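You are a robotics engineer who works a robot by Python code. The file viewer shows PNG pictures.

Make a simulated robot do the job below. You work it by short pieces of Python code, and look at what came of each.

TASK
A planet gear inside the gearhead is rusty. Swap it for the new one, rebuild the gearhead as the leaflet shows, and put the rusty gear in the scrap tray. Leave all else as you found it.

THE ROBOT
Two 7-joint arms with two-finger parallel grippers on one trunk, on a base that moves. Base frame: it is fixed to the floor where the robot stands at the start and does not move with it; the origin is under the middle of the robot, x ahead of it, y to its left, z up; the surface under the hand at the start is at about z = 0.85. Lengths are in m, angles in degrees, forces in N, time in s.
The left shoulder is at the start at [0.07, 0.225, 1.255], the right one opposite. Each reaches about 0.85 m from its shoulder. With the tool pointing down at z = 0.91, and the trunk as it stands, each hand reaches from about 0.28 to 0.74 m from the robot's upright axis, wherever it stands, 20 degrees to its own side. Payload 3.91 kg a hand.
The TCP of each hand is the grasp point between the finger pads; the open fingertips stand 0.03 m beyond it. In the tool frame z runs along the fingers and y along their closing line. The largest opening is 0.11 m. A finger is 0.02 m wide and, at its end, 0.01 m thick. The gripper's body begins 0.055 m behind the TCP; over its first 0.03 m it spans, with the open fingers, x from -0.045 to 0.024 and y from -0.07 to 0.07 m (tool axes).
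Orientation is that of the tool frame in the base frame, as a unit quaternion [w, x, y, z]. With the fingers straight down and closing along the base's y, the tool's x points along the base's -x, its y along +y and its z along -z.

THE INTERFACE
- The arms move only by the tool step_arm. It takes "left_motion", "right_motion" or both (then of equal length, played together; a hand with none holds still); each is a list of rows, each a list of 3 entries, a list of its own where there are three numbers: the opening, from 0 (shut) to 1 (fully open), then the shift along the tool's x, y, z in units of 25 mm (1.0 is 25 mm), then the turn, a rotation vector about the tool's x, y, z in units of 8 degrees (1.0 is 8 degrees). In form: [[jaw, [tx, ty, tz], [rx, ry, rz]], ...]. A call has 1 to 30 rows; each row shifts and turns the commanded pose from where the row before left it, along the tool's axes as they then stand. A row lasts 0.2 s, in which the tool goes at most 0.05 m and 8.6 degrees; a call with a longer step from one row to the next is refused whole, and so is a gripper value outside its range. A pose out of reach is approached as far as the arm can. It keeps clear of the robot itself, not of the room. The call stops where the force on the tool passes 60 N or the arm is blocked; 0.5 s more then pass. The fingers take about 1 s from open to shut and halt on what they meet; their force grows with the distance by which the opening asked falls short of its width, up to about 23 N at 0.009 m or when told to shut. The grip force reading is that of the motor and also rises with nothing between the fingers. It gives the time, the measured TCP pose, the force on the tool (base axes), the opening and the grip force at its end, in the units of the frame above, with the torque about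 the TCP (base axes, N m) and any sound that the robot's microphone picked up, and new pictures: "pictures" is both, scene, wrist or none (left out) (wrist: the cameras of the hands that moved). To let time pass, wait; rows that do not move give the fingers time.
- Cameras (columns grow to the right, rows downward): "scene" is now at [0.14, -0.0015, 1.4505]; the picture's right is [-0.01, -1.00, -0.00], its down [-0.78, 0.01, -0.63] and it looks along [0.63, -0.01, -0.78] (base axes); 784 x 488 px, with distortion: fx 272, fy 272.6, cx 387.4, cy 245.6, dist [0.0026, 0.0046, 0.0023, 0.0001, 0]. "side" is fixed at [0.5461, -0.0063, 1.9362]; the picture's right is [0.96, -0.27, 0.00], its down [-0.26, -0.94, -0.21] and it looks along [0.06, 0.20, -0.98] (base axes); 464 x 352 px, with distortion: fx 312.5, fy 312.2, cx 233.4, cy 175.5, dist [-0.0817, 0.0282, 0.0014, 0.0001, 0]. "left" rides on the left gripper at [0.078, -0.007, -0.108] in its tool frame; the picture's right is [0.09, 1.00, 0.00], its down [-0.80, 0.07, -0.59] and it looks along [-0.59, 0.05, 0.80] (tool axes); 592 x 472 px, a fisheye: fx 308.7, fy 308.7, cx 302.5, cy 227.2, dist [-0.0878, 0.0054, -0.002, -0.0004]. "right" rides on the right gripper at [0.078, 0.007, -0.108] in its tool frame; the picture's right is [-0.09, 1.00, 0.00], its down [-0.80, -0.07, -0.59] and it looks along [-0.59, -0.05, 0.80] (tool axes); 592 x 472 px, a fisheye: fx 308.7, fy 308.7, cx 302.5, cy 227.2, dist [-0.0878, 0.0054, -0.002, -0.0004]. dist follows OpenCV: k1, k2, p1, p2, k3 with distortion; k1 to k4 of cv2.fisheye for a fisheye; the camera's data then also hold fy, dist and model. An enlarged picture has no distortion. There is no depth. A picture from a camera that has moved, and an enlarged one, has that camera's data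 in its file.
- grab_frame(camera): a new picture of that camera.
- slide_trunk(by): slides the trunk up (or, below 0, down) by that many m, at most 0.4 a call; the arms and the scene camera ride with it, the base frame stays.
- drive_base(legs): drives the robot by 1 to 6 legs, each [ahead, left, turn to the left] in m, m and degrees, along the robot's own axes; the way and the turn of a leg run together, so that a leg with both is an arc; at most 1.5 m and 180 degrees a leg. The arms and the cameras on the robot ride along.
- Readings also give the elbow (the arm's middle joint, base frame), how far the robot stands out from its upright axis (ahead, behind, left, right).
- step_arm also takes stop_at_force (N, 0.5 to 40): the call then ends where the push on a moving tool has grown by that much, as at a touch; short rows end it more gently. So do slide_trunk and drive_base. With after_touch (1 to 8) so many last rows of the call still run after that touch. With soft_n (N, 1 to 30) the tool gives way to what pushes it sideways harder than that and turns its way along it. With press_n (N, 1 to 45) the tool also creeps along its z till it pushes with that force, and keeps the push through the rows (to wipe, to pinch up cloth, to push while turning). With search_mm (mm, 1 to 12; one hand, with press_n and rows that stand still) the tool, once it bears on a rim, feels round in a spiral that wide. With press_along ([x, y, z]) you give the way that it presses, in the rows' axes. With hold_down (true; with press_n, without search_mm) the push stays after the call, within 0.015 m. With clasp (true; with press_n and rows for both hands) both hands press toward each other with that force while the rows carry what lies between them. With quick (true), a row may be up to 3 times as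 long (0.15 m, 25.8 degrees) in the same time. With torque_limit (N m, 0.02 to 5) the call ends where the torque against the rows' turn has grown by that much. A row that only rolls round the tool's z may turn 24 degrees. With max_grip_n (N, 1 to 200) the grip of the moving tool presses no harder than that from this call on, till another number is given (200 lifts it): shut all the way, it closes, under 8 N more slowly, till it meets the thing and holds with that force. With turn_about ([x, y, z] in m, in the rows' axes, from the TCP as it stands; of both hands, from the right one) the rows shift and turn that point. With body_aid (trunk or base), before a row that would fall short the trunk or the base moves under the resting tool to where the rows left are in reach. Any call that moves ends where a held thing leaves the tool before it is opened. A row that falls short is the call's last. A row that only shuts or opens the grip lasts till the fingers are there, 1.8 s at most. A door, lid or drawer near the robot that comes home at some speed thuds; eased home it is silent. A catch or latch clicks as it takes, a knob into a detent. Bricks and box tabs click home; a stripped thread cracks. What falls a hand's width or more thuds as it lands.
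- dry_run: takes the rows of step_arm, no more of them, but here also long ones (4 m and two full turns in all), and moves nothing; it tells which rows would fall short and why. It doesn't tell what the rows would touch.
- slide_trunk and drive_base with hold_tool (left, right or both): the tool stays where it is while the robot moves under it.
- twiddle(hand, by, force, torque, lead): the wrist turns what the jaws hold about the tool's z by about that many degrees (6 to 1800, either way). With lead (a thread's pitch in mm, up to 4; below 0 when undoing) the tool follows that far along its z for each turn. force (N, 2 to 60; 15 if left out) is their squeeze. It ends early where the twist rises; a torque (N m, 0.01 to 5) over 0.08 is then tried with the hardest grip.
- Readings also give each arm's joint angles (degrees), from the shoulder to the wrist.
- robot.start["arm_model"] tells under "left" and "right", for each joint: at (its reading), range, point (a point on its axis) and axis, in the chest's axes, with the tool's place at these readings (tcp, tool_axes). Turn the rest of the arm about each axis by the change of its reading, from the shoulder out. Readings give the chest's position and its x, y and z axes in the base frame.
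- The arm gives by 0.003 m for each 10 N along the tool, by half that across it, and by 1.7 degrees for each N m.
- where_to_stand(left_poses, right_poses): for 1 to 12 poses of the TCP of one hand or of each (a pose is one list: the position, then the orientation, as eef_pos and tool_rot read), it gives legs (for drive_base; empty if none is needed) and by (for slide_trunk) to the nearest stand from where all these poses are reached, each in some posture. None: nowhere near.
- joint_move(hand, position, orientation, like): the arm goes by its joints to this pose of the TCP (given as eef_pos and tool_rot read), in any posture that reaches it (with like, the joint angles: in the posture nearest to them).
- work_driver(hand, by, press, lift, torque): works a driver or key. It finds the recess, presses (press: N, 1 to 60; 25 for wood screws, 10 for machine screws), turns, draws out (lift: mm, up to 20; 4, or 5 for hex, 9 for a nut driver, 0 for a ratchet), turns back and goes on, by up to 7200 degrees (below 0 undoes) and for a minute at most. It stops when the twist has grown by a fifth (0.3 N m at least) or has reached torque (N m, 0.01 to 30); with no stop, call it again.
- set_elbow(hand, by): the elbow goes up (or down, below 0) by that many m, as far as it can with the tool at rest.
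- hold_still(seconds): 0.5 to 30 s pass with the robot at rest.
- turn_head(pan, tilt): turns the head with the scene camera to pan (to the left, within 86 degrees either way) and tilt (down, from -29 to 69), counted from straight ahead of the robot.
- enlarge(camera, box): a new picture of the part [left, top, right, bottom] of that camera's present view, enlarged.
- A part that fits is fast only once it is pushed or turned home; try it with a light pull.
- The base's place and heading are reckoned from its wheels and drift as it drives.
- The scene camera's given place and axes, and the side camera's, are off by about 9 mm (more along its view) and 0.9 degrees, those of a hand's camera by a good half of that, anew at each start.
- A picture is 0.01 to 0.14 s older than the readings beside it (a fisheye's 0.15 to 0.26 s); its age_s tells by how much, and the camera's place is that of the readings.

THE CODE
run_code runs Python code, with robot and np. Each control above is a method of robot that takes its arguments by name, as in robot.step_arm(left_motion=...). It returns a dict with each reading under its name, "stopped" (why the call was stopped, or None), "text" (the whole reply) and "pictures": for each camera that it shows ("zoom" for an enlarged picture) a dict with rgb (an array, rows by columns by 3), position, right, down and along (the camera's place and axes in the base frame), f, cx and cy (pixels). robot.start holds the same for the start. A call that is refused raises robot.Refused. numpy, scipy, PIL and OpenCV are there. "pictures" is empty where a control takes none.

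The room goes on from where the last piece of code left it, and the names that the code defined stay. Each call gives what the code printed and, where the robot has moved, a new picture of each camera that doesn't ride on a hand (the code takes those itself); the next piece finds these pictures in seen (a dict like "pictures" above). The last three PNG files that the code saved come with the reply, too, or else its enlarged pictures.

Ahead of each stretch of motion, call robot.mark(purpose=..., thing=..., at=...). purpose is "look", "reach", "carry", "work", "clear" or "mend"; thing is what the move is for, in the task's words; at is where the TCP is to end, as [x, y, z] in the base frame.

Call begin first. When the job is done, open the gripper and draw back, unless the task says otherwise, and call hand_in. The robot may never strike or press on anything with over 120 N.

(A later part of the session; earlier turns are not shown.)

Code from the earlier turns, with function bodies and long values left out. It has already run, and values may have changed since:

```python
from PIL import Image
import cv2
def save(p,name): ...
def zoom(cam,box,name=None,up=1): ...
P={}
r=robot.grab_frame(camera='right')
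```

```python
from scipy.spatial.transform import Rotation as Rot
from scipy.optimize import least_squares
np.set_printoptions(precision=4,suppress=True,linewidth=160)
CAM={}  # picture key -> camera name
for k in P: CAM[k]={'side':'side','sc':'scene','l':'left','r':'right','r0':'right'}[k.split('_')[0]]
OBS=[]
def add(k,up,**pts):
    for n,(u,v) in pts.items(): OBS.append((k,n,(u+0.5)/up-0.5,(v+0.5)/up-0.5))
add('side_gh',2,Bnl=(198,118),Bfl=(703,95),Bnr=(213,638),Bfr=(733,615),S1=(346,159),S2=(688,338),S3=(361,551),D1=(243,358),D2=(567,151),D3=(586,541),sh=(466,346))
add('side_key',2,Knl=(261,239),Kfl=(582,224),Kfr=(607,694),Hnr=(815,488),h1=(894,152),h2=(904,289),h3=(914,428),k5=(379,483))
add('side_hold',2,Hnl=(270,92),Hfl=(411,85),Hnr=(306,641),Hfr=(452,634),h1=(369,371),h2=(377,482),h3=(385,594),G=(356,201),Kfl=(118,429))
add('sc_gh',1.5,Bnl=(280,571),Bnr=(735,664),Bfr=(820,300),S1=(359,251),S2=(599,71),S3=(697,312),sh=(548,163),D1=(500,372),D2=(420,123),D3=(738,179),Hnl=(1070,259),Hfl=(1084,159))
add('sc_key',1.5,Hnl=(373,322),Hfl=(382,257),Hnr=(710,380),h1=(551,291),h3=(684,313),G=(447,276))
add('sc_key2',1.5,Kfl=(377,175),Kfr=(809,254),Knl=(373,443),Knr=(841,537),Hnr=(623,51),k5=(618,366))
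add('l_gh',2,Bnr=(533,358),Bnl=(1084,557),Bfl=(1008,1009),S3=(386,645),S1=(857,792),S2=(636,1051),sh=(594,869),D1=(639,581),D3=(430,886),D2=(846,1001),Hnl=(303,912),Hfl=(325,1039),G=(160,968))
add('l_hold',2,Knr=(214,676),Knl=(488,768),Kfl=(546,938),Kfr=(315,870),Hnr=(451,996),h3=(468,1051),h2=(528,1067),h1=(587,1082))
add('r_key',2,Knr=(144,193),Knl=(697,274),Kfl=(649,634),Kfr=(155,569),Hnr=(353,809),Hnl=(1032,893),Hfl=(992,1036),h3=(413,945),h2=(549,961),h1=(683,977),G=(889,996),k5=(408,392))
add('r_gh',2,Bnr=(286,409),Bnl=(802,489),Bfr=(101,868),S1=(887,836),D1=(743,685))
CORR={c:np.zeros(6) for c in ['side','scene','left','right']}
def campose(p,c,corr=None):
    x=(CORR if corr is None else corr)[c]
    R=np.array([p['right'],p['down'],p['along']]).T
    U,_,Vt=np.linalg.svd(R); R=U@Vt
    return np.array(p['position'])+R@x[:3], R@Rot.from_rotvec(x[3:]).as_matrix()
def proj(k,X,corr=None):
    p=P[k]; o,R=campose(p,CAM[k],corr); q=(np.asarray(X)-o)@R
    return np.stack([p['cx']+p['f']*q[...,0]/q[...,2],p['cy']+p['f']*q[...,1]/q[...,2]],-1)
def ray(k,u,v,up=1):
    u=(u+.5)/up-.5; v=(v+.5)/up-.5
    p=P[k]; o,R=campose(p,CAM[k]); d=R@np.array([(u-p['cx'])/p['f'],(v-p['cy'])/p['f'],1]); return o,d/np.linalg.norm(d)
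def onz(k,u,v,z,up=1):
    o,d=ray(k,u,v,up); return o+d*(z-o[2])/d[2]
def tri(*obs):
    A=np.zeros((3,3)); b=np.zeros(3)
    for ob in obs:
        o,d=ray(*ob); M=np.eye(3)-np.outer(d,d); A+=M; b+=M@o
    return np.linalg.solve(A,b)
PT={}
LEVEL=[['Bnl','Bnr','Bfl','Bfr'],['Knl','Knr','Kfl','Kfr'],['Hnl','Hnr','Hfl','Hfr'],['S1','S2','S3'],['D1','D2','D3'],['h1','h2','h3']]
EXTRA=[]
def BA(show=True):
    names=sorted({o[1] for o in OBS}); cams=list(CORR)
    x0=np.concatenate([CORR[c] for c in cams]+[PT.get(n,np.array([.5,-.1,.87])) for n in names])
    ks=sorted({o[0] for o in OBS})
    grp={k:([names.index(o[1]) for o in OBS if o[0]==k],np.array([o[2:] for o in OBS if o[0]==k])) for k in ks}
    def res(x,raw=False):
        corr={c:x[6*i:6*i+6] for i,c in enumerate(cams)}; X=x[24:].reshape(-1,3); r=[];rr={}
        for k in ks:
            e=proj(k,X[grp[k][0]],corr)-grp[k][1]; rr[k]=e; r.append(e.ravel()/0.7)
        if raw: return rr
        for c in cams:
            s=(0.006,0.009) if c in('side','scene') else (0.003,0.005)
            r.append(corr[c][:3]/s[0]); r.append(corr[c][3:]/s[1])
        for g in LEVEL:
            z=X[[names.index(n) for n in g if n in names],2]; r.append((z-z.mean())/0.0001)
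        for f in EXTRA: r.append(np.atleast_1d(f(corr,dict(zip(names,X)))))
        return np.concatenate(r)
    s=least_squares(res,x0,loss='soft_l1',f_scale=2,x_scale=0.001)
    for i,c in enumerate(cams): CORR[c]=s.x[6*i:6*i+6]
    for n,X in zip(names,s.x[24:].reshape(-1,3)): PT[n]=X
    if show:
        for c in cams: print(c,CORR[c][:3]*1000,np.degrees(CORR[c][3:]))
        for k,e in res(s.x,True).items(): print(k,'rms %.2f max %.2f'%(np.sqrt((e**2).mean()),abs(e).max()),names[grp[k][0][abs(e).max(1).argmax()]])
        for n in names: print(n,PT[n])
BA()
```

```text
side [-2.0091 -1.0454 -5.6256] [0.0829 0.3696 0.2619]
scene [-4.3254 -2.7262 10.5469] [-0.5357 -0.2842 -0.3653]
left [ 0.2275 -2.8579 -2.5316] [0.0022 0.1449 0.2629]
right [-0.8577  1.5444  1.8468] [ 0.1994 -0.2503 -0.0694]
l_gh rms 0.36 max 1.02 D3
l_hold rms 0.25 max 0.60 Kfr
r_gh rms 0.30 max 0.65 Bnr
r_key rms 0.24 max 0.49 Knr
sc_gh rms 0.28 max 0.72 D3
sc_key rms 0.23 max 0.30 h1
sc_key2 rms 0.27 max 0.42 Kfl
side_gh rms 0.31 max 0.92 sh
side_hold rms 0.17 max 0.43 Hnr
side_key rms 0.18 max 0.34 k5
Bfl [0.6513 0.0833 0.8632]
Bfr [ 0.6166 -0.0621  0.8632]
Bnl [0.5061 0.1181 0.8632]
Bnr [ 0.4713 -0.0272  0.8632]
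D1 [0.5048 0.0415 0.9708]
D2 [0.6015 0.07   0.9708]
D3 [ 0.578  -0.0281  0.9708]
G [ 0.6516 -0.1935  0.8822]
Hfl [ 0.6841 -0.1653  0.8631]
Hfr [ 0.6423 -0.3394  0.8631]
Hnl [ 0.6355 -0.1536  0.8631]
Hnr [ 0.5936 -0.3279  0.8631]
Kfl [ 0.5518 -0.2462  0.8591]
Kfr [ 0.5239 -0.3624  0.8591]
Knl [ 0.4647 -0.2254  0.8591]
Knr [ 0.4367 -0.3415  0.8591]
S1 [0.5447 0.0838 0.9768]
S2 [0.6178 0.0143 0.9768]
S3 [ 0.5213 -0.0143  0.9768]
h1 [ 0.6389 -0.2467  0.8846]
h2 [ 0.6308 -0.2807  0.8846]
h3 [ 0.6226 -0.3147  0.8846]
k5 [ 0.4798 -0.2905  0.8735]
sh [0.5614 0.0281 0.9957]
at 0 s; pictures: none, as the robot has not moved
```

```python
def q2R(q): return Rot.from_quat([q[1],q[2],q[3],q[0]]).as_matrix()
def R2q(R):
    q=Rot.from_matrix(R).as_quat(); return [q[3],q[0],q[1],q[2]]
ST=dict(robot.start)
def pose(h): return np.array(ST[h+'_eef_pos']),q2R(ST[h+'_tool_rot'])
from PIL import ImageDraw
POSE={}
def shot(k,cam,box):
    P[k]=zoom(cam,box); CAM[k]=cam
    if cam in('left','right'): POSE[k]=pose(cam)
    return P[k]
def draw(k,name,up=2,pts=(),lines=(),crop=None):
    im=Image.fromarray(P[k]['rgb']); im=im.resize((int(im.width*up),int(im.height*up)),Image.LANCZOS); d=ImageDraw.Draw(im)
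    for X in pts:
        u,v=(proj(k,X)+.5)*up-.5; d.line([u-5,v,u+5,v],fill=(255,0,0)); d.line([u,v-5,u,v+5],fill=(255,0,0))
    for L in lines:
        uv=(proj(k,np.array(L))+.5)*up-.5; d.line([tuple(x) for x in uv],fill=(0,255,0))
    if crop: im=im.crop(crop)
    if name: im.save(name)
    return im
def tips(h,g=None):
    p,R=pose(h); g=ST[h+'_finger_gap'] if g is None else g
    return [p+R@np.array([sx*.01,sy*g/2,.03]) for sx in(1,-1) for sy in(1,-1)]
shot('r_f1','right',[150,160,250,260]); shot('r_f2','right',[380,145,480,245])
shot('l_f1','left',[140,160,240,260]); shot('l_f2','left',[375,175,475,275])
def hcat(ims,name):
    W=sum(i.width for i in ims); o=Image.new('RGB',(W,max(i.height for i in ims))); x=0
    for i in ims: o.paste(i,(x,0)); x+=i.width
    o.save(name)
hcat([draw(k,None,1.2,tips('right')) for k in('r_f1','r_f2')],'a.png')
hcat([draw(k,None,1.2,tips('left')) for k in('l_f1','l_f2')],'b.png')
shot('side_tray','side',[275,240,353,305]); draw('side_tray','c.png',2)
```

```text
at 0 s; pictures: a.png, b.png, c.png
```

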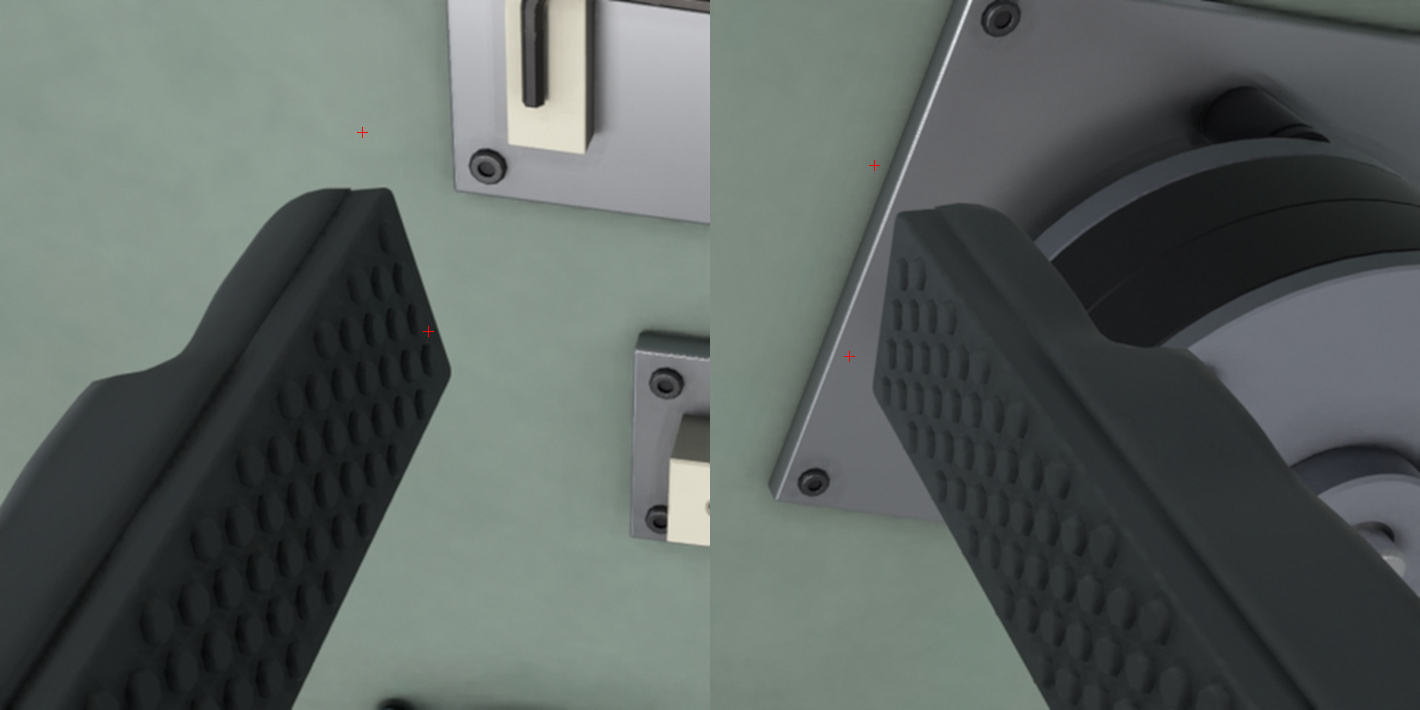

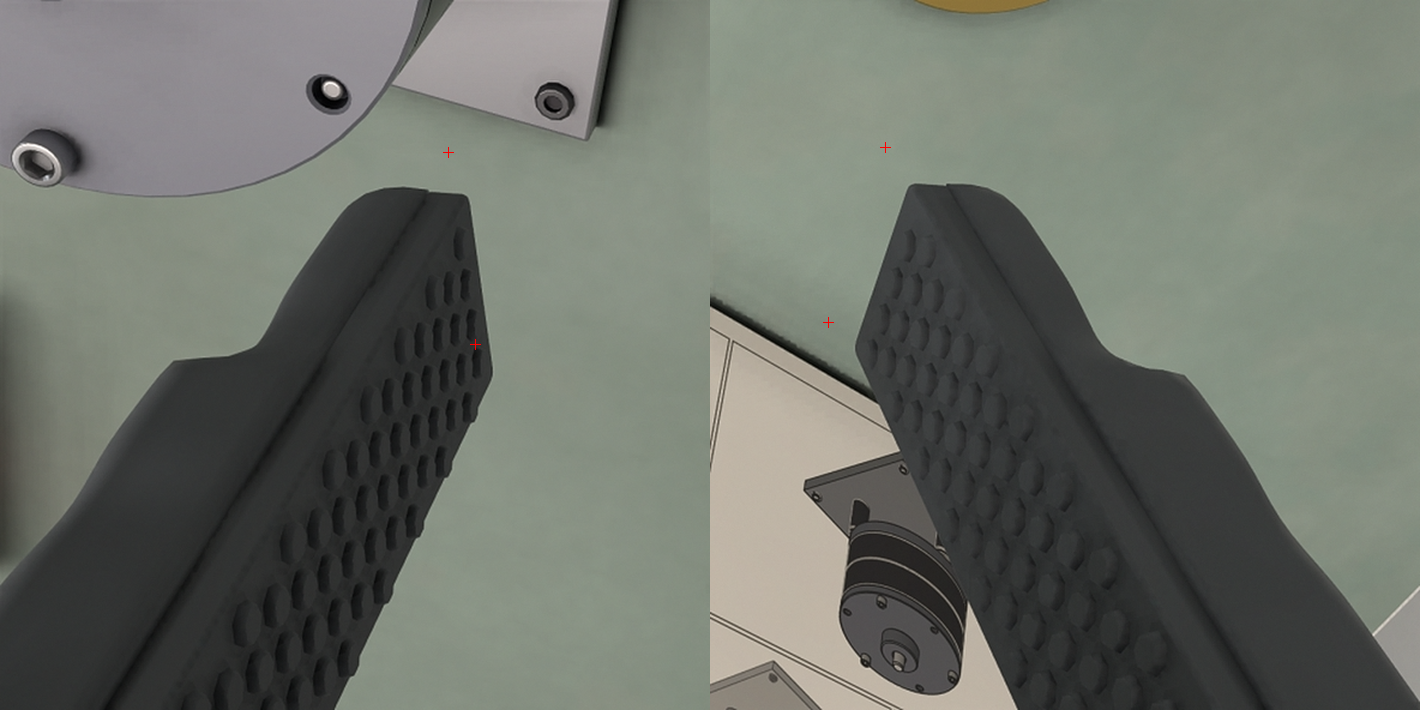

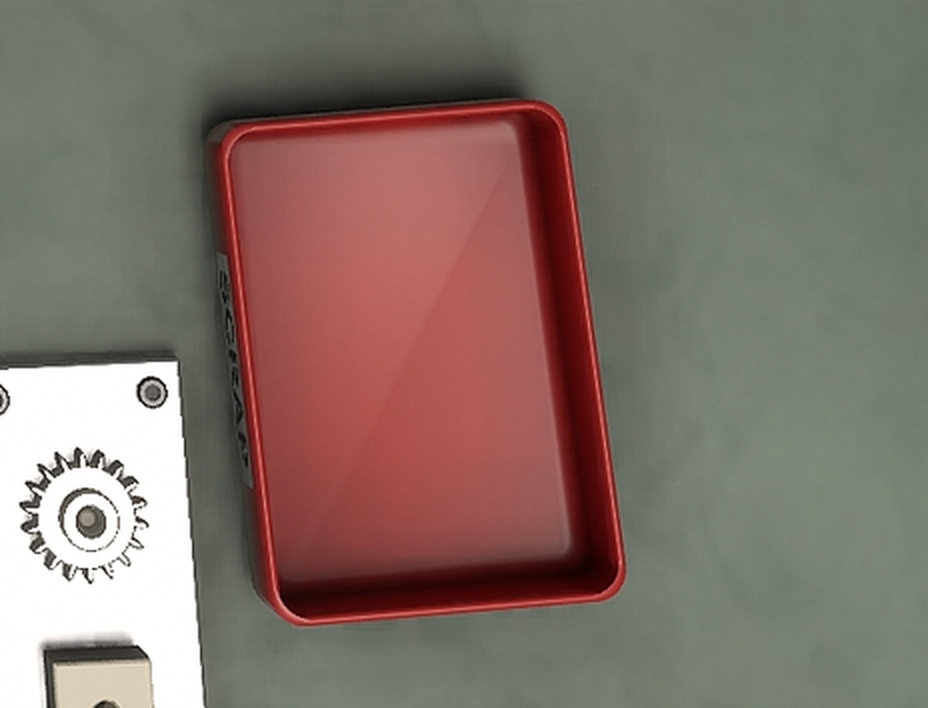

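```python
TIP=[]  # (key, sx, sy, gap, u, v)
def addtip(k,up,sx,sy,u,v,g=None):
    TIP.append((k,sx,sy,ST[CAM[k]+'_finger_gap'] if g is None else g,(u+.5)/up-.5,(v+.5)/up-.5))
addtip('r_f1',1.2,1,-1,390,187); addtip('r_f1',1.2,-1,-1,452,373); addtip('r_f2',1.2,1,1,187,212); addtip('r_f2',1.2,-1,1,162,391)
addtip('l_f1',1.2,1,-1,468,195); addtip('l_f1',1.2,-1,-1,493,374); addtip('l_f2',1.2,1,1,199,184); addtip('l_f2',1.2,-1,1,145,349)
def tipres(corr,X=None):
    r=[]
    for k,sx,sy,g,u,v in TIP:
        p,R=POSE[k]; r.append((proj(k,p+R@np.array([sx*.0098,sy*g/2,.03]),corr)-[u,v])/3)
    return np.concatenate(r)
EXTRA[:]=[tipres]
BA(); print(tipres(CORR).reshape(-1,2)*3)
for k in('l_f1','r_f1'):
    p,R=POSE[k]; print(k,R.T@(P[k]['position']-p)); o,Rc=campose(P[k],CAM[k]); print(R.T@(o-p)); print((R.T@Rc).T)
print(onz('side_tray',415,360,0.885,2))
```

```text
side [-3.432   1.4986 -3.9802] [0.0359 0.3753 0.4445]
scene [-3.4554  0.6178 10.5305] [-0.5669 -0.1504 -0.2313]
left [-1.429  -5.9906 -1.6592] [0.0371 0.015  0.4007]
right [-2.7104 -2.4704  1.7202] [ 0.2061 -0.3791  0.07  ]
l_gh rms 0.37 max 1.02 G
l_hold rms 0.26 max 0.61 Kfr
r_gh rms 0.30 max 0.63 Bnr
r_key rms 0.24 max 0.52 Knr
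sc_gh rms 0.28 max 0.72 D3
sc_key rms 0.23 max 0.32 h1
sc_key2 rms 0.27 max 0.43 Kfl
side_gh rms 0.31 max 0.90 sh
side_hold rms 0.17 max 0.43 Hnr
side_key rms 0.19 max 0.37 k5
Bfl [0.6488 0.0806 0.8606]
Bfr [ 0.6137 -0.0647  0.8606]
Bnl [0.5037 0.116  0.8606]
Bnr [ 0.4684 -0.0293  0.8606]
D1 [0.5022 0.0394 0.9683]
D2 [0.5991 0.0676 0.9683]
D3 [ 0.5752 -0.0305  0.9683]
G [ 0.6483 -0.1963  0.8796]
Hfl [ 0.6809 -0.1681  0.8605]
Hfr [ 0.6385 -0.3422  0.8605]
Hnl [ 0.6323 -0.1563  0.8605]
Hnr [ 0.5899 -0.3306  0.8605]
Kfl [ 0.5483 -0.2487  0.8566]
Kfr [ 0.52   -0.3649  0.8566]
Knl [ 0.4612 -0.2277  0.8566]
Knr [ 0.4328 -0.3437  0.8566]
S1 [0.5423 0.0815 0.9742]
S2 [0.6152 0.0118 0.9742]
S3 [ 0.5186 -0.0165  0.9742]
h1 [ 0.6354 -0.2495  0.882 ]
h2 [ 0.6272 -0.2835  0.882 ]
h3 [ 0.6189 -0.3175  0.882 ]
k5 [ 0.4761 -0.2928  0.871 ]
sh [0.5588 0.0258 0.9931]
[[-0.3014 -2.7038]
 [ 0.7993  1.9986]
 [-0.0556 -2.1112]
 [-0.4846  2.149 ]
 [ 0.2412 -2.8034]
 [ 0.7605  3.3471]
 [ 0.5577 -2.1654]
 [-2.3389  2.2055]]
l_f1 [ 0.079  -0.0067 -0.1096]
[ 0.0847 -0.0086 -0.1074]
[[ 0.0811  0.9967 -0.0041]
 [-0.8022  0.0629 -0.5937]
 [-0.5915  0.0514  0.8047]]
r_f1 [ 0.0743  0.0086 -0.1114]
[ 0.0755  0.0059 -0.1086]
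[[-0.0909  0.9958  0.0046]
 [-0.8042 -0.0707 -0.5901]
 [-0.5873 -0.0573  0.8073]]
[ 0.7586 -0.1782  0.885 ]
at 0 s; pictures: none, as the robot has not moved
```

```python
from scipy.spatial.transform import Slerp
def Rz(a): return Rot.from_euler('z',a,degrees=True).as_matrix()
R0=np.diag([-1.,1,-1])
def down(yaw): return Rz(yaw)@R0
def yawof(R): return np.degrees(np.arctan2(-R[1,0],-R[0,0]))
def torows(p,R,poses,jaws):
    rows=[]
    for (p1,R1),j in zip(poses,jaws):
        rows.append([float(np.clip(j,0,1)),(R.T@(p1-p)/0.025).tolist(),(np.degrees(Rot.from_matrix(R.T@R1).as_rotvec())/8).tolist()]); p,R=p1,R1
    return rows
def path(p,R,wps,v=0.04,w=8.0,blend=0.03,n=None,ease=True):
    # wps: list of (pos,R); corners rounded; eased ends
    ps=[p]+[np.array(a[0],float) for a in wps]; Rs=[R]
    for a in wps: Rs.append(Rs[-1] if a[1] is None else a[1])
    L=[max(np.linalg.norm(ps[i+1]-ps[i])/v,np.degrees(Rot.from_matrix(Rs[i].T@Rs[i+1]).magnitude())/w,1e-6) for i in range(len(wps))]
    S=np.concatenate([[0],np.cumsum(L)]); sl=Slerp(S,Rot.from_matrix(Rs))
    def at(s):
        s=min(max(s,0),S[-1]); q=np.array([np.interp(s,S,[a[i] for a in ps]) for i in range(3)])
        for i in range(1,len(ps)-1):
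            l0=np.linalg.norm(ps[i]-ps[i-1]); l1=np.linalg.norm(ps[i+1]-ps[i])
            if min(l0,l1)<1e-5: continue
            b=min(blend,l0/2,l1/2); s0=S[i]-L[i-1]*b/l0; s1=S[i]+L[i]*b/l1
            if s0<s<s1:
                t=0.5*(s-s0)/(S[i]-s0) if s<S[i] else 0.5+0.5*(s-S[i])/(s1-S[i])
                A=ps[i]+(ps[i-1]-ps[i])*b/l0; B=ps[i]+(ps[i+1]-ps[i])*b/l1
                q=(1-t)**2*A+2*t*(1-t)*ps[i]+t*t*B
        return q,sl(s).as_matrix()
    T=S[-1]
    if n is None:
        n=1
        while True:
            wt=np.array([min(1,(i+1)/2.5,(n-i)/3) for i in range(n)]) if ease else np.ones(n)
            if T*wt.max()/wt.sum()<=1.0001: break
            n+=1
    wt=np.array([min(1,(i+1)/2.5,(n-i)/3) for i in range(n)]) if ease else np.ones(n)
    return [at(s) for s in np.cumsum(wt)/wt.sum()*T]
def rows_to(h,wps,jaw,start=None,**kw):
    p,R=pose(h) if start is None else start
    ps=path(p,R,wps,**kw)
    return torows(p,R,ps,[jaw]*len(ps) if np.isscalar(jaw) else np.interp(np.arange(1,len(ps)+1)/len(ps),jaw[0],jaw[1]))
def dry(h,wps):
    p,R=pose(h); rows=torows(p,R,[(np.array(a),b) for a,b in wps],[0.2]*len(wps))
    r=robot.dry_run(**{h+'_motion':rows}); return r
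for yaw in(0,45,90,135):
    r=dry('right',[([0.5186,-0.0165,1.03],down(yaw)),([0.5186,-0.0165,1.0],down(yaw)),([0.6152,0.0118,1.08],down(yaw)),([0.619,-0.3175,1.05],down(yaw)),([0.619,-0.3175,0.95],down(yaw)),([0.74,-0.17,0.95],down(yaw)),([0.74,-0.17,0.9],down(yaw))]); print(yaw,r['text'])
print(r.keys())
```

```text
0 right hand would fall short: row 1, 2, 3, 4, 5, 6, 7 (row 1: joint 2, 5 at its end (1 is at the shoulder); short by 0.155 m and 0.0 degrees; no clear posture reaches the last pose from here; it does with the base 0.1 m ahead and 0.0 to the left; it does with the tool turned by [0.0, -30.0, 0.0] degrees about the base axes; with body_aid the robot looks for a place from which the rows are in reach)
45 right hand would fall short: row 1, 2, 3, 4, 5, 6, 7 (row 1: joint 2, 5 at its end (1 is at the shoulder); short by 0.155 m and 26.0 degrees; no clear posture reaches the last pose from here; it does with the base 0.1 m ahead and 0.0 to the left; it does with the tool turned by [0.0, -30.0, 0.0] degrees about the base axes; with body_aid the robot looks for a place from which the rows are in reach)
90 right hand would fall short: row 1, 2, 3, 4, 5, 6, 7 (row 1: joint 2, 5 at its end (1 is at the shoulder); short by 0.159 m and 51.0 degrees; no clear posture reaches the last pose from here; it does with the base 0.1 m ahead and 0.0 to the left; it does with the tool turned by [0.0, -30.0, 0.0] degrees about the base axes; with body_aid the robot looks for a place from which the rows are in reach)
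135 right hand would fall short: row 1, 2, 3, 4, 5, 6, 7 (row 1: joint 2, 5 at its end (1 is at the shoulder); short by 0.155 m and 76.0 degrees; no clear posture reaches the last pose from here; it does with the base 0.1 m ahead and 0.0 to the left; it does with the tool turned by [0.0, -30.0, 0.0] degrees about the base axes; with body_aid the robot looks for a place from which the rows are in reach)
dict_keys(['stopped', 'text', 'right hand would fall short', 'pictures'])
at 0 s; pictures: scene, side
```

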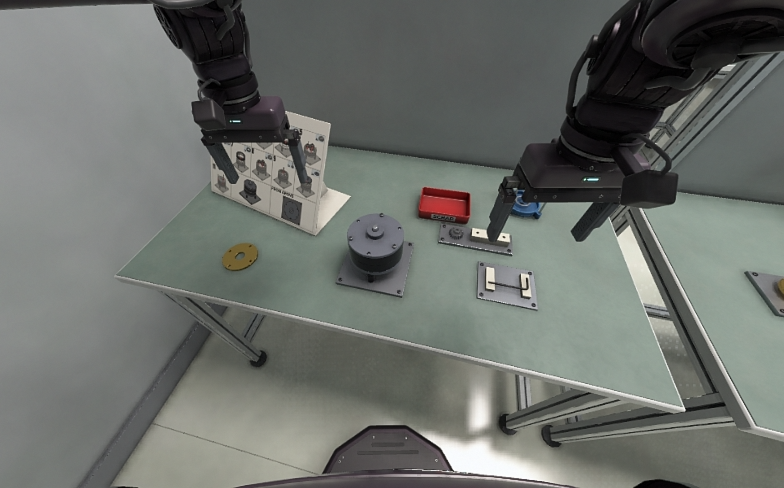

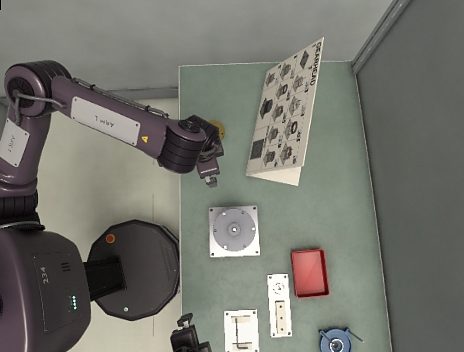

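```python
AM=robot.start['arm_model']
def rod(a,t):
    K=np.array([[0,-a[2],a[1]],[a[2],0,-a[0]],[-a[1],a[0],0]]); return np.eye(3)+np.sin(t)*K+(1-np.cos(t))*K@K
AMn={h:dict(at=np.array(m['at']),rg=np.array(m['range']),pt=np.array(m['point']),ax=np.array(m['axis'])/np.linalg.norm(m['axis'],axis=1)[:,None],tcp=np.array(m['tcp']),R=np.array(m['tool_axes']).T) for h,m in AM.items()}
def fk(h,q,full=False):
    m=AMn[h]; R=np.eye(3); t=np.zeros(3); pts=[];axs=[]
    for i in range(7):
        pts.append(R@m['pt'][i]+t); axs.append(R@m['ax'][i])
        Ri=rod(m['ax'][i],np.radians(q[i]-m['at'][i])); t=R@(m['pt'][i]-Ri@m['pt'][i])+t; R=R@Ri
    if full: return R@m['tcp']+t,R@m['R'],np.array(pts),np.array(axs)
    return R@m['tcp']+t,R@m['R']
def chest(): return np.array(ST['chest position']),np.array(ST['chest axes']).T
def ik(h,p,R,q0,ch=None,it=150,center=True):
    c,C=chest() if ch is None else ch
    pc=C.T@(np.array(p)-c); Rc=C.T@R; q=np.array(q0,float); rg=AMn[h]['rg']
    for i in range(it):
        t,Rt,pts,axs=fk(h,q,True)
        e=np.concatenate([pc-t,0.2*Rot.from_matrix(Rc@Rt.T).as_rotvec()])
        J=np.concatenate([np.cross(axs,t-pts),0.2*axs],1).T
        Ji=J.T@np.linalg.inv(J@J.T+1e-4*np.eye(6)); dq=Ji@e
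        if center:
            g=np.exp(-(q-rg[:,0])/10)-np.exp(-(rg[:,1]-q)/10); g[6]=0
            dq+=(np.eye(7)-np.linalg.pinv(J)@J)@g*0.3*(i<it-15)
        dq=np.degrees(dq); dq*=min(1,10/abs(dq).max()) if abs(dq).max()>0 else 1
        q=q+dq; q[:6]=np.clip(q[:6],rg[:6,0],rg[:6,1]); q[6]=(q[6]+180)%360-180
    t,Rt,pts,axs=fk(h,q,True)
    return q,np.linalg.norm(e),np.minimum(q-rg[:,0],rg[:,1]-q)[:6].min(),c+C@pts[3]
c,C=chest()
T={'S3':[0.5186,-0.0165,1.0],'S2':[0.6152,0.0118,1.0],'S1':[0.5423,0.0815,1.0],'S1up':[0.5423,0.0815,1.08],'h3':[0.619,-0.3175,0.95],'h3up':[0.619,-0.3175,1.0],'tray':[0.74,-0.17,0.9],'key':[0.476,-0.293,0.897],'tab':[0.46,-0.13,0.89]}
for dx,dz in((0,0),(0,0.1),(0.1,0),(0.1,0.1),(0.1,0.18)):
    print('dx,dz',dx,dz)
    for n,t in T.items():
        q,e,m,el=ik('right',t,down(0),[80,50,-70,70,-50,70,0],(c+[dx,0,dz],C)); print('  ',n,q.round(0),'err %.4f margin %.0f'%(e,m),el.round(2))
```

```text
dx,dz 0 0
   S3 [ 114.    5. -124.   82.  -62.   28.  167.] err 0.0000 margin 22 [ 0.35 -0.23  1.37]
   S2 [ 104.  -15. -136.   39.  -66.   46.  149.] err 0.0000 margin 8 [ 0.35 -0.13  1.31]
   S1 [ 109.  -15. -125.   56.  -65.   37.  164.] err 0.0000 margin 8 [ 0.34 -0.13  1.33]
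   S1up [ 121.  -16. -128.   58.  -64.   49.  166.] err 0.0000 margin 7 [ 0.32 -0.13  1.39]
   h3 [ 101.   28. -127.   54.  -68.   26.  117.] err 0.0000 margin 16 [ 0.34 -0.35  1.29]
   h3up [ 108.   28. -131.   56.  -71.   31.  118.] err 0.0000 margin 13 [ 0.33 -0.35  1.32]
   tray [ 68.  -4.  -2.  14.   0. -80.   5.] err 0.0248 margin 12 [ 0.36 -0.2   1.16]
   key [ 100.   52. -122.   97.  -65.    3.  134.] err 0.0000 margin 19 [ 0.27 -0.45  1.28]
   tab [  99.   28. -122.   99.  -62.    4.  159.] err 0.0000 margin 22 [ 0.34 -0.35  1.29]
dx,dz 0 0.1
   S3 [  98.    5. -122.   75.  -62.   16.  162.] err 0.0000 margin 22 [ 0.37 -0.23  1.39]
   S2 [ 56. -15. -10.  32. -55. -90.  73.] err 0.0000 margin 8 [ 0.32 -0.15  1.21]
   S1 [  92.  -17. -123.   46.  -66.   24.  157.] err 0.0000 margin 6 [ 0.35 -0.12  1.35]
   S1up [ 106.  -15. -125.   55.  -65.   34.  163.] err 0.0000 margin 8 [ 0.35 -0.13  1.42]
   h3 [  85.   24. -122.   41.  -63.   22.  113.] err 0.0000 margin 21 [ 0.35 -0.33  1.32]
   h3up [  93.   27. -124.   49.  -66.   23.  116.] err 0.0000 margin 18 [ 0.34 -0.35  1.36]
   tray [ 59.  -4.  -2.  15.   0. -69.   5.] err 0.0486 margin 13 [ 0.34 -0.2   1.22]
   key [  80.   48. -113.   85.  -59.   -4.  127.] err 0.0000 margin 25 [ 0.28 -0.44  1.31]
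   tab [  81.   27. -117.   86.  -59.   -6.  150.] err 0.0000 margin 25 [ 0.34 -0.34  1.3 ]
dx,dz 0.1 0
   S3 [ 119.   11. -121.  106.  -58.   21. -177.] err 0.0000 margin 26 [ 0.43 -0.26  1.39]
   S2 [ 113.    1. -123.   79.  -62.   29.  169.] err 0.0000 margin 22 [ 0.45 -0.21  1.36]
   S1 [ 115.   -7. -118.   86.  -60.   27. -177.] err 0.0000 margin 16 [ 0.44 -0.17  1.37]
   S1up [ 128.   -6. -118.   88.  -59.   39. -175.] err 0.0000 margin 17 [ 0.41 -0.18  1.43]
   h3 [ 109.   48. -126.   88.  -68.   13.  129.] err 0.0000 margin 16 [ 0.38 -0.44  1.31]
   h3up [ 117.   47. -130.   90.  -71.   18.  130.] err 0.0000 margin 13 [ 0.37 -0.43  1.34]
   tray [  91.    7. -127.   40.  -66.   28.  128.] err 0.0000 margin 18 [ 0.47 -0.25  1.25]
   key [ 100.   67. -121.  118.  -69.   -7.  139.] err 0.0000 margin 15 [ 0.3  -0.49  1.27]
   tab [ 100.   34. -123.  120.  -63.   -6.  172.] err 0.0000 margin 21 [ 0.42 -0.38  1.29]
dx,dz 0.1 0.1
   S3 [ 102.   10. -121.   99.  -60.    7.  178.] err 0.0000 margin 24 [ 0.46 -0.26  1.4 ]
   S2 [  97.    0. -121.   72.  -62.   17.  164.] err 0.0000 margin 22 [ 0.47 -0.21  1.38]
   S1 [  98.   -7. -118.   78.  -63.   13.  177.] err 0.0000 margin 16 [ 0.46 -0.17  1.38]
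   S1up [ 112.   -7. -118.   85.  -61.   24. -177.] err 0.0000 margin 16 [ 0.45 -0.17  1.46]
   h3 [  90.   46. -118.   80.  -62.    5.  125.] err 0.0000 margin 22 [ 0.39 -0.43  1.35]
   h3up [  99.   48. -122.   85.  -65.    9.  127.] err 0.0000 margin 19 [ 0.38 -0.43  1.38]
   tray [ 48.   1.  -8.  34. -36. -79.  40.] err 0.0000 margin 24 [ 0.41 -0.23  1.17]
   key [  72.   63. -107.  106.  -60.  -16.  130.] err 0.0000 margin 24 [ 0.31 -0.48  1.3 ]
   tab [  79.   34. -117.  106.  -60.  -18.  160.] err 0.0000 margin 24 [ 0.42 -0.38  1.29]
dx,dz 0.1 0.18
   S3 [  87.   10. -119.   90.  -60.   -3.  170.] err 0.0000 margin 24 [ 0.47 -0.26  1.41]
   S2 [  84.   -2. -118.   60.  -63.    8.  155.] err 0.0000 margin 21 [ 0.47 -0.2   1.39]
   S1 [  82.   -8. -116.   67.  -64.    2.  168.] err 0.0000 margin 15 [ 0.46 -0.16  1.39]
   S1up [  98.   -7. -118.   78.  -63.   13.  177.] err 0.0000 margin 16 [ 0.46 -0.17  1.46]
   h3 [  75.   42. -110.   68.  -58.    0.  118.] err 0.0000 margin 26 [ 0.4  -0.41  1.37]
   h3up [  85.   45. -116.   76.  -60.    3.  123.] err 0.0000 margin 24 [ 0.39 -0.42  1.4 ]
   tray [ 51.  -4.  -3.  14.   0. -64.   5.] err 0.0063 margin 12 [ 0.41 -0.2   1.26]
   key [ 44.  57. -83.  92. -57. -24. 116.] err 0.0000 margin 27 [ 0.3  -0.47  1.31]
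   tab [  56.   34. -101.   92.  -59.  -29.  142.] err 0.0000 margin 25 [ 0.38 -0.38  1.29]
at 0 s; pictures: none, as the robot has not moved
```

```python
def fullray(cam,u,v):
    p=seen[cam]; K=np.array([[p['f'],0,p['cx']],[0,p['fy'],p['cy']],[0,0,1]])
    xy=cv2.undistortPoints(np.array([[[u,v]]],float),K,np.array(p['dist']))[0,0]
    o,R=campose(p,cam); d=R@np.array([xy[0],xy[1],1]); return o,d/np.linalg.norm(d)
def tri2(*rs):
    A=np.zeros((3,3)); b=np.zeros(3)
    for o,d in rs: M=np.eye(3)-np.outer(d,d); A+=M; b+=M@o
    return np.linalg.solve(A,b)
def fz(cam,u,v,z):
    o,d=fullray(cam,u,v); return o+d*(z-o[2])/d[2]
print('leaflet top right',tri2(fullray('scene',331,123),fullray('side',303,166)))
print('bottom right',fz('side',246,175,.85),'bottom left',fz('side',266,72,.85),'top left',fz('side',324,38,1.07))
print('table edge',fz('scene',115,276,.85),fz('scene',400,345,.85),fz('scene',684,410,.85))
print('brass',fz('scene',240,257,.85),'blue',fz('side',335,343,.86))
shot('side_blue','side',[305,295,383,352]); draw('side_blue','a.png',2)
shot('l_blue','left',[0,180,80,280]); draw('l_blue','b.png',1.5)
for dx,dy,dz in((0.1,0.05,0.0),(0.1,0.1,0.0),(0.12,0.08,0.0),(0.12,0.08,0.06)):
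  print('dx,dy,dz',dx,dy,dz)
  for n,t in T.items():
        q,e,m,el=ik('right',t,down(135),[100,20,-120,70,-60,20,0],(c+[dx,dy,dz],C)); print('  ',n,q.round(0),'err %.4f margin %.0f'%(e,m),el.round(2))
```

```text
leaflet top right [0.7854 0.1321 1.1134]
bottom right [0.6555 0.2028 0.85  ] bottom left [0.8481 0.5734 0.85  ] top left [1.0051 0.5239 1.07  ]
table edge [0.5267 0.6898 0.85  ] [ 0.344  -0.0273  0.85  ] [ 0.2237 -0.5512  0.85  ]
brass [0.5819 0.3938 0.85  ] blue [ 0.7735 -0.4159  0.86  ]
dx,dy,dz 0.1 0.05 0.0
   S3 [ 120.   20. -122.  112.  -60.   19.   44.] err 0.0000 margin 24 [ 0.42 -0.26  1.39]
   S2 [ 115.    9. -124.   86.  -62.   27.   31.] err 0.0000 margin 22 [ 0.45 -0.2   1.37]
   S1 [ 117.    2. -120.   95.  -59.   25.   47.] err 0.0000 margin 25 [ 0.44 -0.17  1.38]
   S1up [ 130.    2. -120.   96.  -58.   37.   49.] err 0.0000 margin 25 [ 0.41 -0.17  1.44]
   h3 [ 108.   52. -126.   84.  -70.   13.  -14.] err 0.0000 margin 14 [ 0.36 -0.4   1.31]
   h3up [ 118.   52. -130.   86.  -73.   18.  -14.] err 0.0000 margin 11 [ 0.35 -0.4   1.33]
   tray [  92.   13. -126.   42.  -66.   27.  -11.] err 0.0000 margin 18 [ 0.47 -0.23  1.25]
   key [  99.   75. -119.  115.  -70.   -6.   -6.] err 0.0000 margin 14 [ 0.27 -0.46  1.26]
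   tab [  99.   46. -123.  122.  -64.   -8.   28.] err 0.0000 margin 20 [ 0.39 -0.38  1.28]
dx,dy,dz 0.1 0.1 0.0
   S3 [ 121.   29. -124.  115.  -63.   16.   37.] err 0.0000 margin 21 [ 0.41 -0.26  1.38]
   S2 [ 115.   17. -125.   90.  -63.   24.   27.] err 0.0000 margin 21 [ 0.44 -0.2   1.37]
   S1 [ 118.   10. -122.  101.  -59.   22.   44.] err 0.0000 margin 25 [ 0.44 -0.16  1.39]
   S1up [ 131.   11. -121.  103.  -59.   34.   45.] err 0.0000 margin 25 [ 0.4  -0.16  1.44]
   h3 [ 108.   56. -126.   79.  -71.   14.  -23.] err 0.0000 margin 13 [ 0.35 -0.36  1.3 ]
   h3up [ 117.   55. -131.   80.  -75.   18.  -23.] err 0.0000 margin 9 [ 0.34 -0.36  1.33]
   tray [  91.   18. -126.   40.  -66.   27.  -17.] err 0.0000 margin 18 [ 0.46 -0.2   1.25]
   key [  97.   81. -116.  110.  -71.   -6.  -17.] err 0.0000 margin 13 [ 0.24 -0.42  1.25]
   tab [  99.   57. -122.  122.  -66.   -9.   18.] err 0.0000 margin 18 [ 0.35 -0.37  1.27]
dx,dy,dz 0.12 0.08 0.0
   S3 [ 121.   26. -123.  118.  -61.   16.   43.] err 0.0000 margin 23 [ 0.43 -0.26  1.39]
   S2 [ 116.   15. -124.   94.  -62.   24.   32.] err 0.0000 margin 22 [ 0.46 -0.21  1.37]
   S1 [ 119.    8. -120.  103.  -58.   22.   49.] err 0.0000 margin 26 [ 0.46 -0.17  1.39]
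   S1up [ 132.    8. -119.  105.  -58.   34.   50.] err 0.0000 margin 26 [ 0.42 -0.17  1.45]
   h3 [ 110.   58. -126.   86.  -71.   11.  -18.] err 0.0000 margin 13 [ 0.35 -0.39  1.3 ]
   h3up [ 119.   58. -131.   88.  -75.   16.  -18.] err 0.0000 margin 9 [ 0.35 -0.39  1.33]
   tray [  94.   22. -124.   52.  -65.   22.  -10.] err 0.0000 margin 19 [ 0.47 -0.24  1.26]
   key [  95.   82. -115.  116.  -72.   -8.  -13.] err 0.0000 margin 12 [ 0.25 -0.44  1.25]
   tab [  98.   54. -122.  126.  -66.  -11.   23.] err 0.0000 margin 18 [ 0.38 -0.38  1.27]
dx,dy,dz 0.12 0.08 0.06
   S3 [ 110.   26. -123.  115.  -61.    7.   40.] err 0.0000 margin 23 [ 0.45 -0.26  1.4 ]
   S2 [ 107.   15. -123.   91.  -61.   16.   29.] err 0.0000 margin 23 [ 0.47 -0.21  1.39]
   S1 [ 109.    7. -121.  100.  -59.   14.   46.] err 0.0000 margin 25 [ 0.48 -0.16  1.4 ]
   S1up [ 122.    8. -120.  104.  -58.   25.   50.] err 0.0000 margin 26 [ 0.45 -0.17  1.47]
   h3 [  97.   58. -121.   82.  -66.    7.  -20.] err 0.0000 margin 18 [ 0.36 -0.39  1.33]
   h3up [ 108.   58. -126.   86.  -70.   11.  -18.] err 0.0000 margin 14 [ 0.36 -0.39  1.35]
   tray [  85.   18. -121.   43.  -63.   20.  -14.] err 0.0000 margin 21 [ 0.48 -0.22  1.28]
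   key [  79.   78. -109.  110.  -63.  -12.  -16.] err 0.0000 margin 21 [ 0.27 -0.43  1.29]
   tab [  84.   53. -118.  118.  -62.  -18.   17.] err 0.0000 margin 22 [ 0.38 -0.37  1.28]
at 0 s; pictures: a.png, b.png
```

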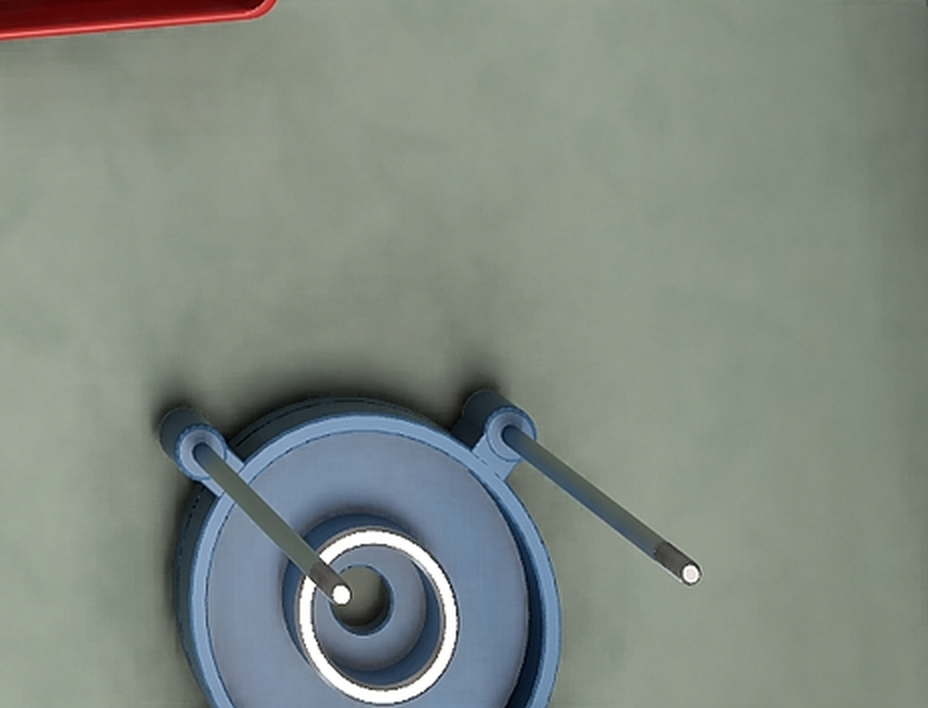

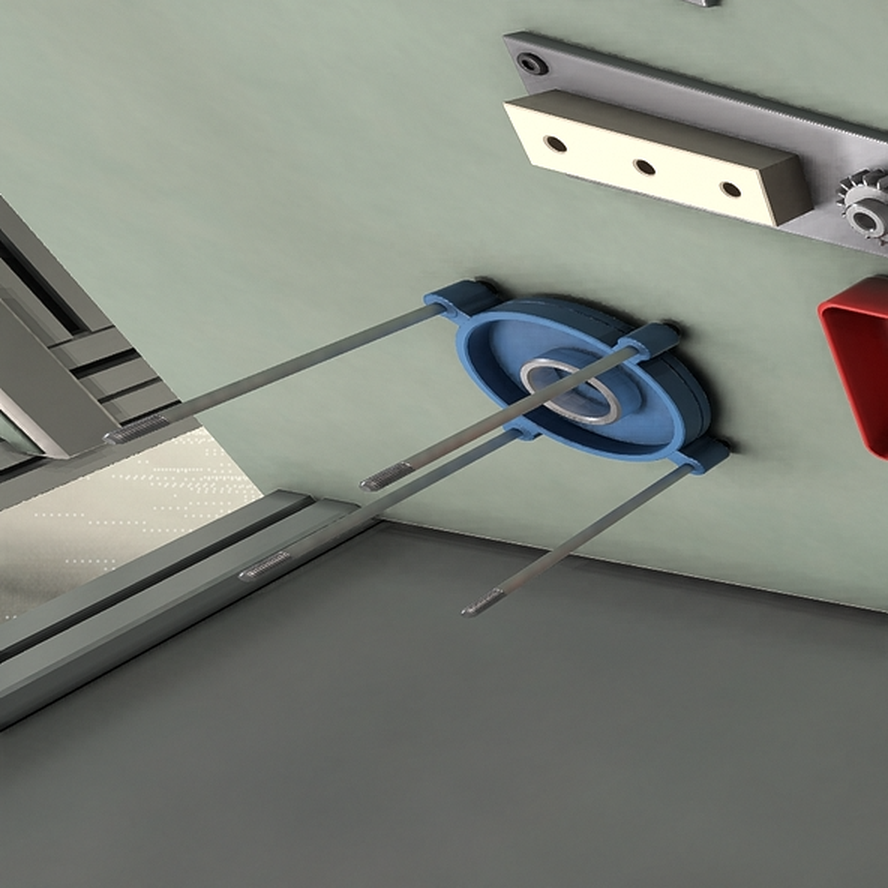

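```python
def upd(r,show=True):
    for k,v in r.items():
        if k not in('pictures',): ST[k]=v
    if show: rep(r)
    return r
def rep(r,h=None):
    for h in ([h] if h else ACT):
        p,R=pose(h)
        print('t=%.1f'%ST['time'],h,'tip',p+R[:,2]*.03,'yaw %.1f'%yawof(R),'z',R[:,2],'gap',ST[h+'_finger_gap'],'gf',ST[h+'_gripper_force'],'F',ST[h+'_ft_force'],'T',ST[h+'_wrist_torque'],'q',ST[h+'_joint angles'])
    if r.get('stopped'): print('STOPPED',r['stopped'])
    known=('time','left_','right_','trunk','robot x','stands','chest','head pan')
    for l in r['text'].split('\n'):
        if not l.startswith(known) or 'mean' in l: print('  >',l)
ACT=['right']
robot.mark(purpose='reach',thing='gearhead cover screw',at=[0.5186,-0.0165,1.12])
r=upd(robot.drive_base(legs=[[0.11,0.08,0]])); print(r['text'])
```

```text
t=2.0 right tip [ 0.4994 -0.1263  1.1511] yaw -0.1 z [ 0.  0. -1.] gap 0.1098 gf 0.2 F [0.5, 0.7, -1.3] T [0.0, 0.01, -0.03] q [-22.8, 137.9, 48.5, 121.1, -75.7, 43.7, 156.7]
time: 2.0
left_eef_pos: [0.6413, 0.2862, 1.1715]
left_tool_rot: [-0.002, 0.0, 1.0, 0.0]
left_ft_force: [-0.5, 0.5, 0.1]
left_wrist_torque: [0.02, 0.02, 0.02]
left_finger_gap: 0.1097
left_gripper_force: 0.0
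left_joint angles: [133.8, 28.4, -125.2, 84.2, -83.8, 38.3, 135.9]
left_elbow: [0.3828, 0.4343, 1.4343]
right_eef_pos: [0.4994, -0.1263, 1.1811]
right_tool_rot: [0.0, 0.001, 1.0, 0.0]
right_ft_force: [0.5, 0.7, -1.3]
right_wrist_torque: [0.0, 0.01, -0.03]
right_finger_gap: 0.1098
right_gripper_force: 0.2
right_joint angles: [-22.8, 137.9, 48.5, 121.1, -75.7, 43.7, 156.7]
right_elbow: [0.2813, -0.3344, 1.4631]
trunk travel left (down, up): [-0.75, 0.19]
robot x, y, heading: [0.1041, 0.0799, -0.3]
stands out: [0.588, 0.265, 0.435, 0.492]
chest position: [0.1124, 0.0813, 1.2543]
chest axes: [[1.0, -0.0001, -0.0044], [0.0001, 1.0, -0.0003], [0.0044, 0.0003, 1.0]]
head pan, tilt: [-0.8, 50.7]
at 2 s; pictures: scene, side
```

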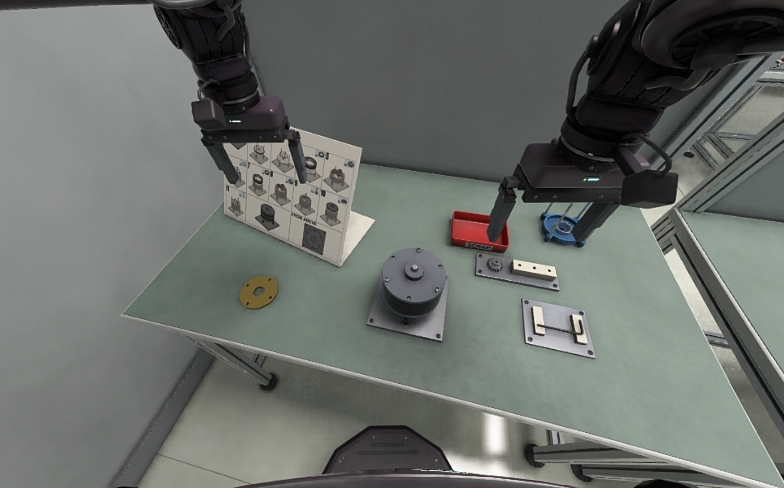

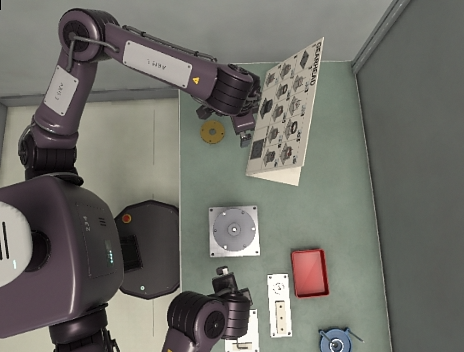

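```python
EPOCH={k:0 for k in P}
CORR['E']=np.zeros(6)
_camp0=campose
def campose2(k,corr=None):
    corr=CORR if corr is None else corr
    o,R=_camp0(P[k],CAM[k],corr)
    if CAM[k]!='side' and EPOCH.get(k,1)==0:
        E=Rot.from_rotvec(corr['E'][3:]).as_matrix(); o=E@o+corr['E'][:3]; R=E@R
    return o,R
def proj(k,X,corr=None):
    p=P[k]; o,R=campose2(k,corr); q=(np.asarray(X)-o)@R
    return np.stack([p['cx']+p['f']*q[...,0]/q[...,2],p['cy']+p['f']*q[...,1]/q[...,2]],-1)
def ray(k,u,v,up=1):
    u=(u+.5)/up-.5; v=(v+.5)/up-.5
    p=P[k]; o,R=campose2(k); d=R@np.array([(u-p['cx'])/p['f'],(v-p['cy'])/p['f'],1]); return o,d/np.linalg.norm(d)
def tipres(corr,X=None):
    r=[]
    for k,sx,sy,g,u,v in TIP:
        p,R=POSE[k]; o,Rc=_camp0(P[k],CAM[k],corr); q=(p+R@np.array([sx*.0094,sy*g/2,.03])-o)@Rc
        r.append((np.array([P[k]['cx'],P[k]['cy']])+P[k]['f']*q[:2]/q[2]-[u,v])/3)
    return np.concatenate(r)
EXTRA[:]=[tipres]
def BA(show=True):
    names=sorted({o[1] for o in OBS}); cams=list(CORR); nc=6*len(cams)
    x0=np.concatenate([CORR[c] for c in cams]+[PT.get(n,np.array([.5,-.1,.87])) for n in names])
    ks=sorted({o[0] for o in OBS})
    grp={k:([names.index(o[1]) for o in OBS if o[0]==k],np.array([o[2:] for o in OBS if o[0]==k])) for k in ks}
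    def res(x,raw=False):
        corr={c:x[6*i:6*i+6] for i,c in enumerate(cams)}; X=x[nc:].reshape(-1,3); r=[];rr={}
        for k in ks:
            e=proj(k,X[grp[k][0]],corr)-grp[k][1]; rr[k]=e; r.append(e.ravel()/max(0.7,P[k]['f']*0.0008))
        if raw: return rr
        for c in cams:
            if c=='E': r.append(corr[c]/[.005,.005,.0005,.0005,.0005,.005]); continue
            s=(0.006,0.009) if c in('side','scene') else (0.003,0.005)
            r.append(corr[c][:3]/s[0]); r.append(corr[c][3:]/s[1])
        for g in LEVEL:
            z=X[[names.index(n) for n in g if n in names],2]; r.append((z-z.mean())/0.0001)
        for f in EXTRA: r.append(np.atleast_1d(f(corr,dict(zip(names,X)))))
        return np.concatenate(r)
    s=least_squares(res,x0,loss='soft_l1',f_scale=2,x_scale=0.001,max_nfev=30)
    for i,c in enumerate(cams): CORR[c]=s.x[6*i:6*i+6]
    for n,X in zip(names,s.x[nc:].reshape(-1,3)): PT[n]=X
    if show:
        for c in cams: print(c,CORR[c][:3]*1000,np.degrees(CORR[c][3:]))
        print('; '.join('%s %.1f/%.1f %s'%(k,np.sqrt((e**2).mean()),abs(e).max(),names[grp[k][0][abs(e).max(1).argmax()]]) for k,e in res(s.x,True).items()))
        print('; '.join('%s %s'%(n,PT[n]) for n in names if n[0] not in 'BHK'))
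def fullproj(p,cam,X):
    o,R=_camp0(p,cam); q=np.atleast_2d((np.asarray(X)-o)@R); K=np.array([[p['f'],0,p['cx']],[0,p['fy'],p['cy']],[0,0,1]])
    if p.get('model')=='fisheye': return cv2.fisheye.projectPoints(q[None],np.zeros(3),np.zeros(3),K,np.array(p['dist']))[0][0]
    return cv2.projectPoints(q,np.zeros(3),np.zeros(3),K,np.array(p['dist']))[0][:,0]
def shotat(k,cam,X,half=50):
    p=robot.grab_frame(camera=cam)['pictures'][cam]; H,W=p['rgb'].shape[:2]
    u,v=fullproj(p,cam,X)[0]; hx=half; hy=half if cam in('left','right') else half*H/W
    u=np.clip(u,hx,W-hx); v=np.clip(v,hy,H-hy)
    return shot(k,cam,[int(round(x)) for x in(u-hx,v-hy,u+hx,v+hy)])
def ortho(k,X,half=0.01,res=0.0001):
    # top view on the plane z=X[2]; up = +x, left = +y
    n=int(round(half/res)); g=np.arange(-n,n+1)*res; A,B=np.meshgrid(g,g)
    W=np.stack([X[0]-B,X[1]-A,np.full_like(A,X[2])],-1); uv=proj(k,W).astype('float32')
    return cv2.remap(P[k]['rgb'],uv[...,0],uv[...,1],cv2.INTER_CUBIC)
def symc(k,X,r=0.005,search=0.003,r0=0.0):
    res=0.0001; im=ortho(k,X,r+search+0.001,res).astype(float).mean(2); n=im.shape[0]//2
    im=cv2.GaussianBlur(np.log(im+20),(0,0),1.2); gx=cv2.Sobel(im,cv2.CV_64F,1,0); gy=cv2.Sobel(im,cv2.CV_64F,0,1)
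    m=np.hypot(gx,gy)+1e-9; gx/=np.sqrt(m); gy/=np.sqrt(m)
    th=np.linspace(0,2*np.pi,48,endpoint=False); rs=np.arange(max(r0,0.0012),r+0.0004,res)/res
    def score(cx,cy):
        U=(cx+np.outer(rs,np.cos(th))).astype('float32'); V=(cy+np.outer(rs,np.sin(th))).astype('float32')
        g=cv2.remap(gx,U,V,cv2.INTER_LINEAR)*np.cos(th)+cv2.remap(gy,U,V,cv2.INTER_LINEAR)*np.sin(th)
        return (g.mean(1)**2).sum()
    s=int(search/res); best=max((score(n+a,n+b),a,b) for a in range(-s,s+1,2) for b in range(-s,s+1,2))
    best=max((score(n+a,n+b),a,b) for a in best[1]+np.arange(-2,2.1,.5) for b in best[2]+np.arange(-2,2.1,.5))
    return np.array([X[0]-best[2]*res,X[1]-best[1]*res,X[2]])
RAD={'B':0.0028,'K':0.0028,'H':0.0028,'S':0.005,'h':0.0042,'G':0.005,'D':0.0045,'s':0.005}
def auto(ks,names,name='a.png',search=0.003,commit=True):
    tiles=[]
    for k in ks:
        for n in names:
            uv=proj(k,PT[n]); H,W=P[k]['rgb'].shape[:2]
            if not(20<uv[0]<W-20 and 20<uv[1]<H-20): continue
            X=symc(k,PT[n],RAD[n[0]],search); u,v=proj(k,X)
            if commit: OBS[:]=[o for o in OBS if o[:2]!=(k,n)]; OBS.append((k,n,u,v))
            t=Image.fromarray(ortho(k,X,0.008)); d=ImageDraw.Draw(t); d.line([76,80,84,80],fill='red'); d.line([80,76,80,84],fill='red'); rr=RAD[n[0]]*1e4; d.ellipse([80-rr,80-rr,80+rr,80+rr],outline='lime')
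            d.text((2,2),'%s %s\n%.1f %.1f'%(k,n,*((X-PT[n])[:2]*1000)),fill='yellow'); tiles.append(t)
    o=Image.new('RGB',(161*7,161*max(1,(len(tiles)+6)//7)))
    for i,t in enumerate(tiles): o.paste(t,(161*(i%7),161*(i//7)))
    o.save(name)
def drop(*pairs): OBS[:]=[o for o in OBS if o[:2] not in pairs]
shotat('sc1','scene',[0.56,0.026,0.92],80); shotat('sc1b','scene',[0.56,-0.27,0.86],90); shotat('l1','left',[0.56,0.026,0.93],60); shotat('r1','right',[0.55,0.026,0.93],80); shotat('r1b','right',[0.48,-0.29,0.86],70)
auto(['sc1','sc1b','l1','r1','r1b'],[n for n in PT if n[0] in 'BKHSh'],search=0.006)
draw('l1','b.png',1.5); draw('r1','c.png',1.5)
```

```text
at 2 s; pictures: a.png, b.png, c.png
```

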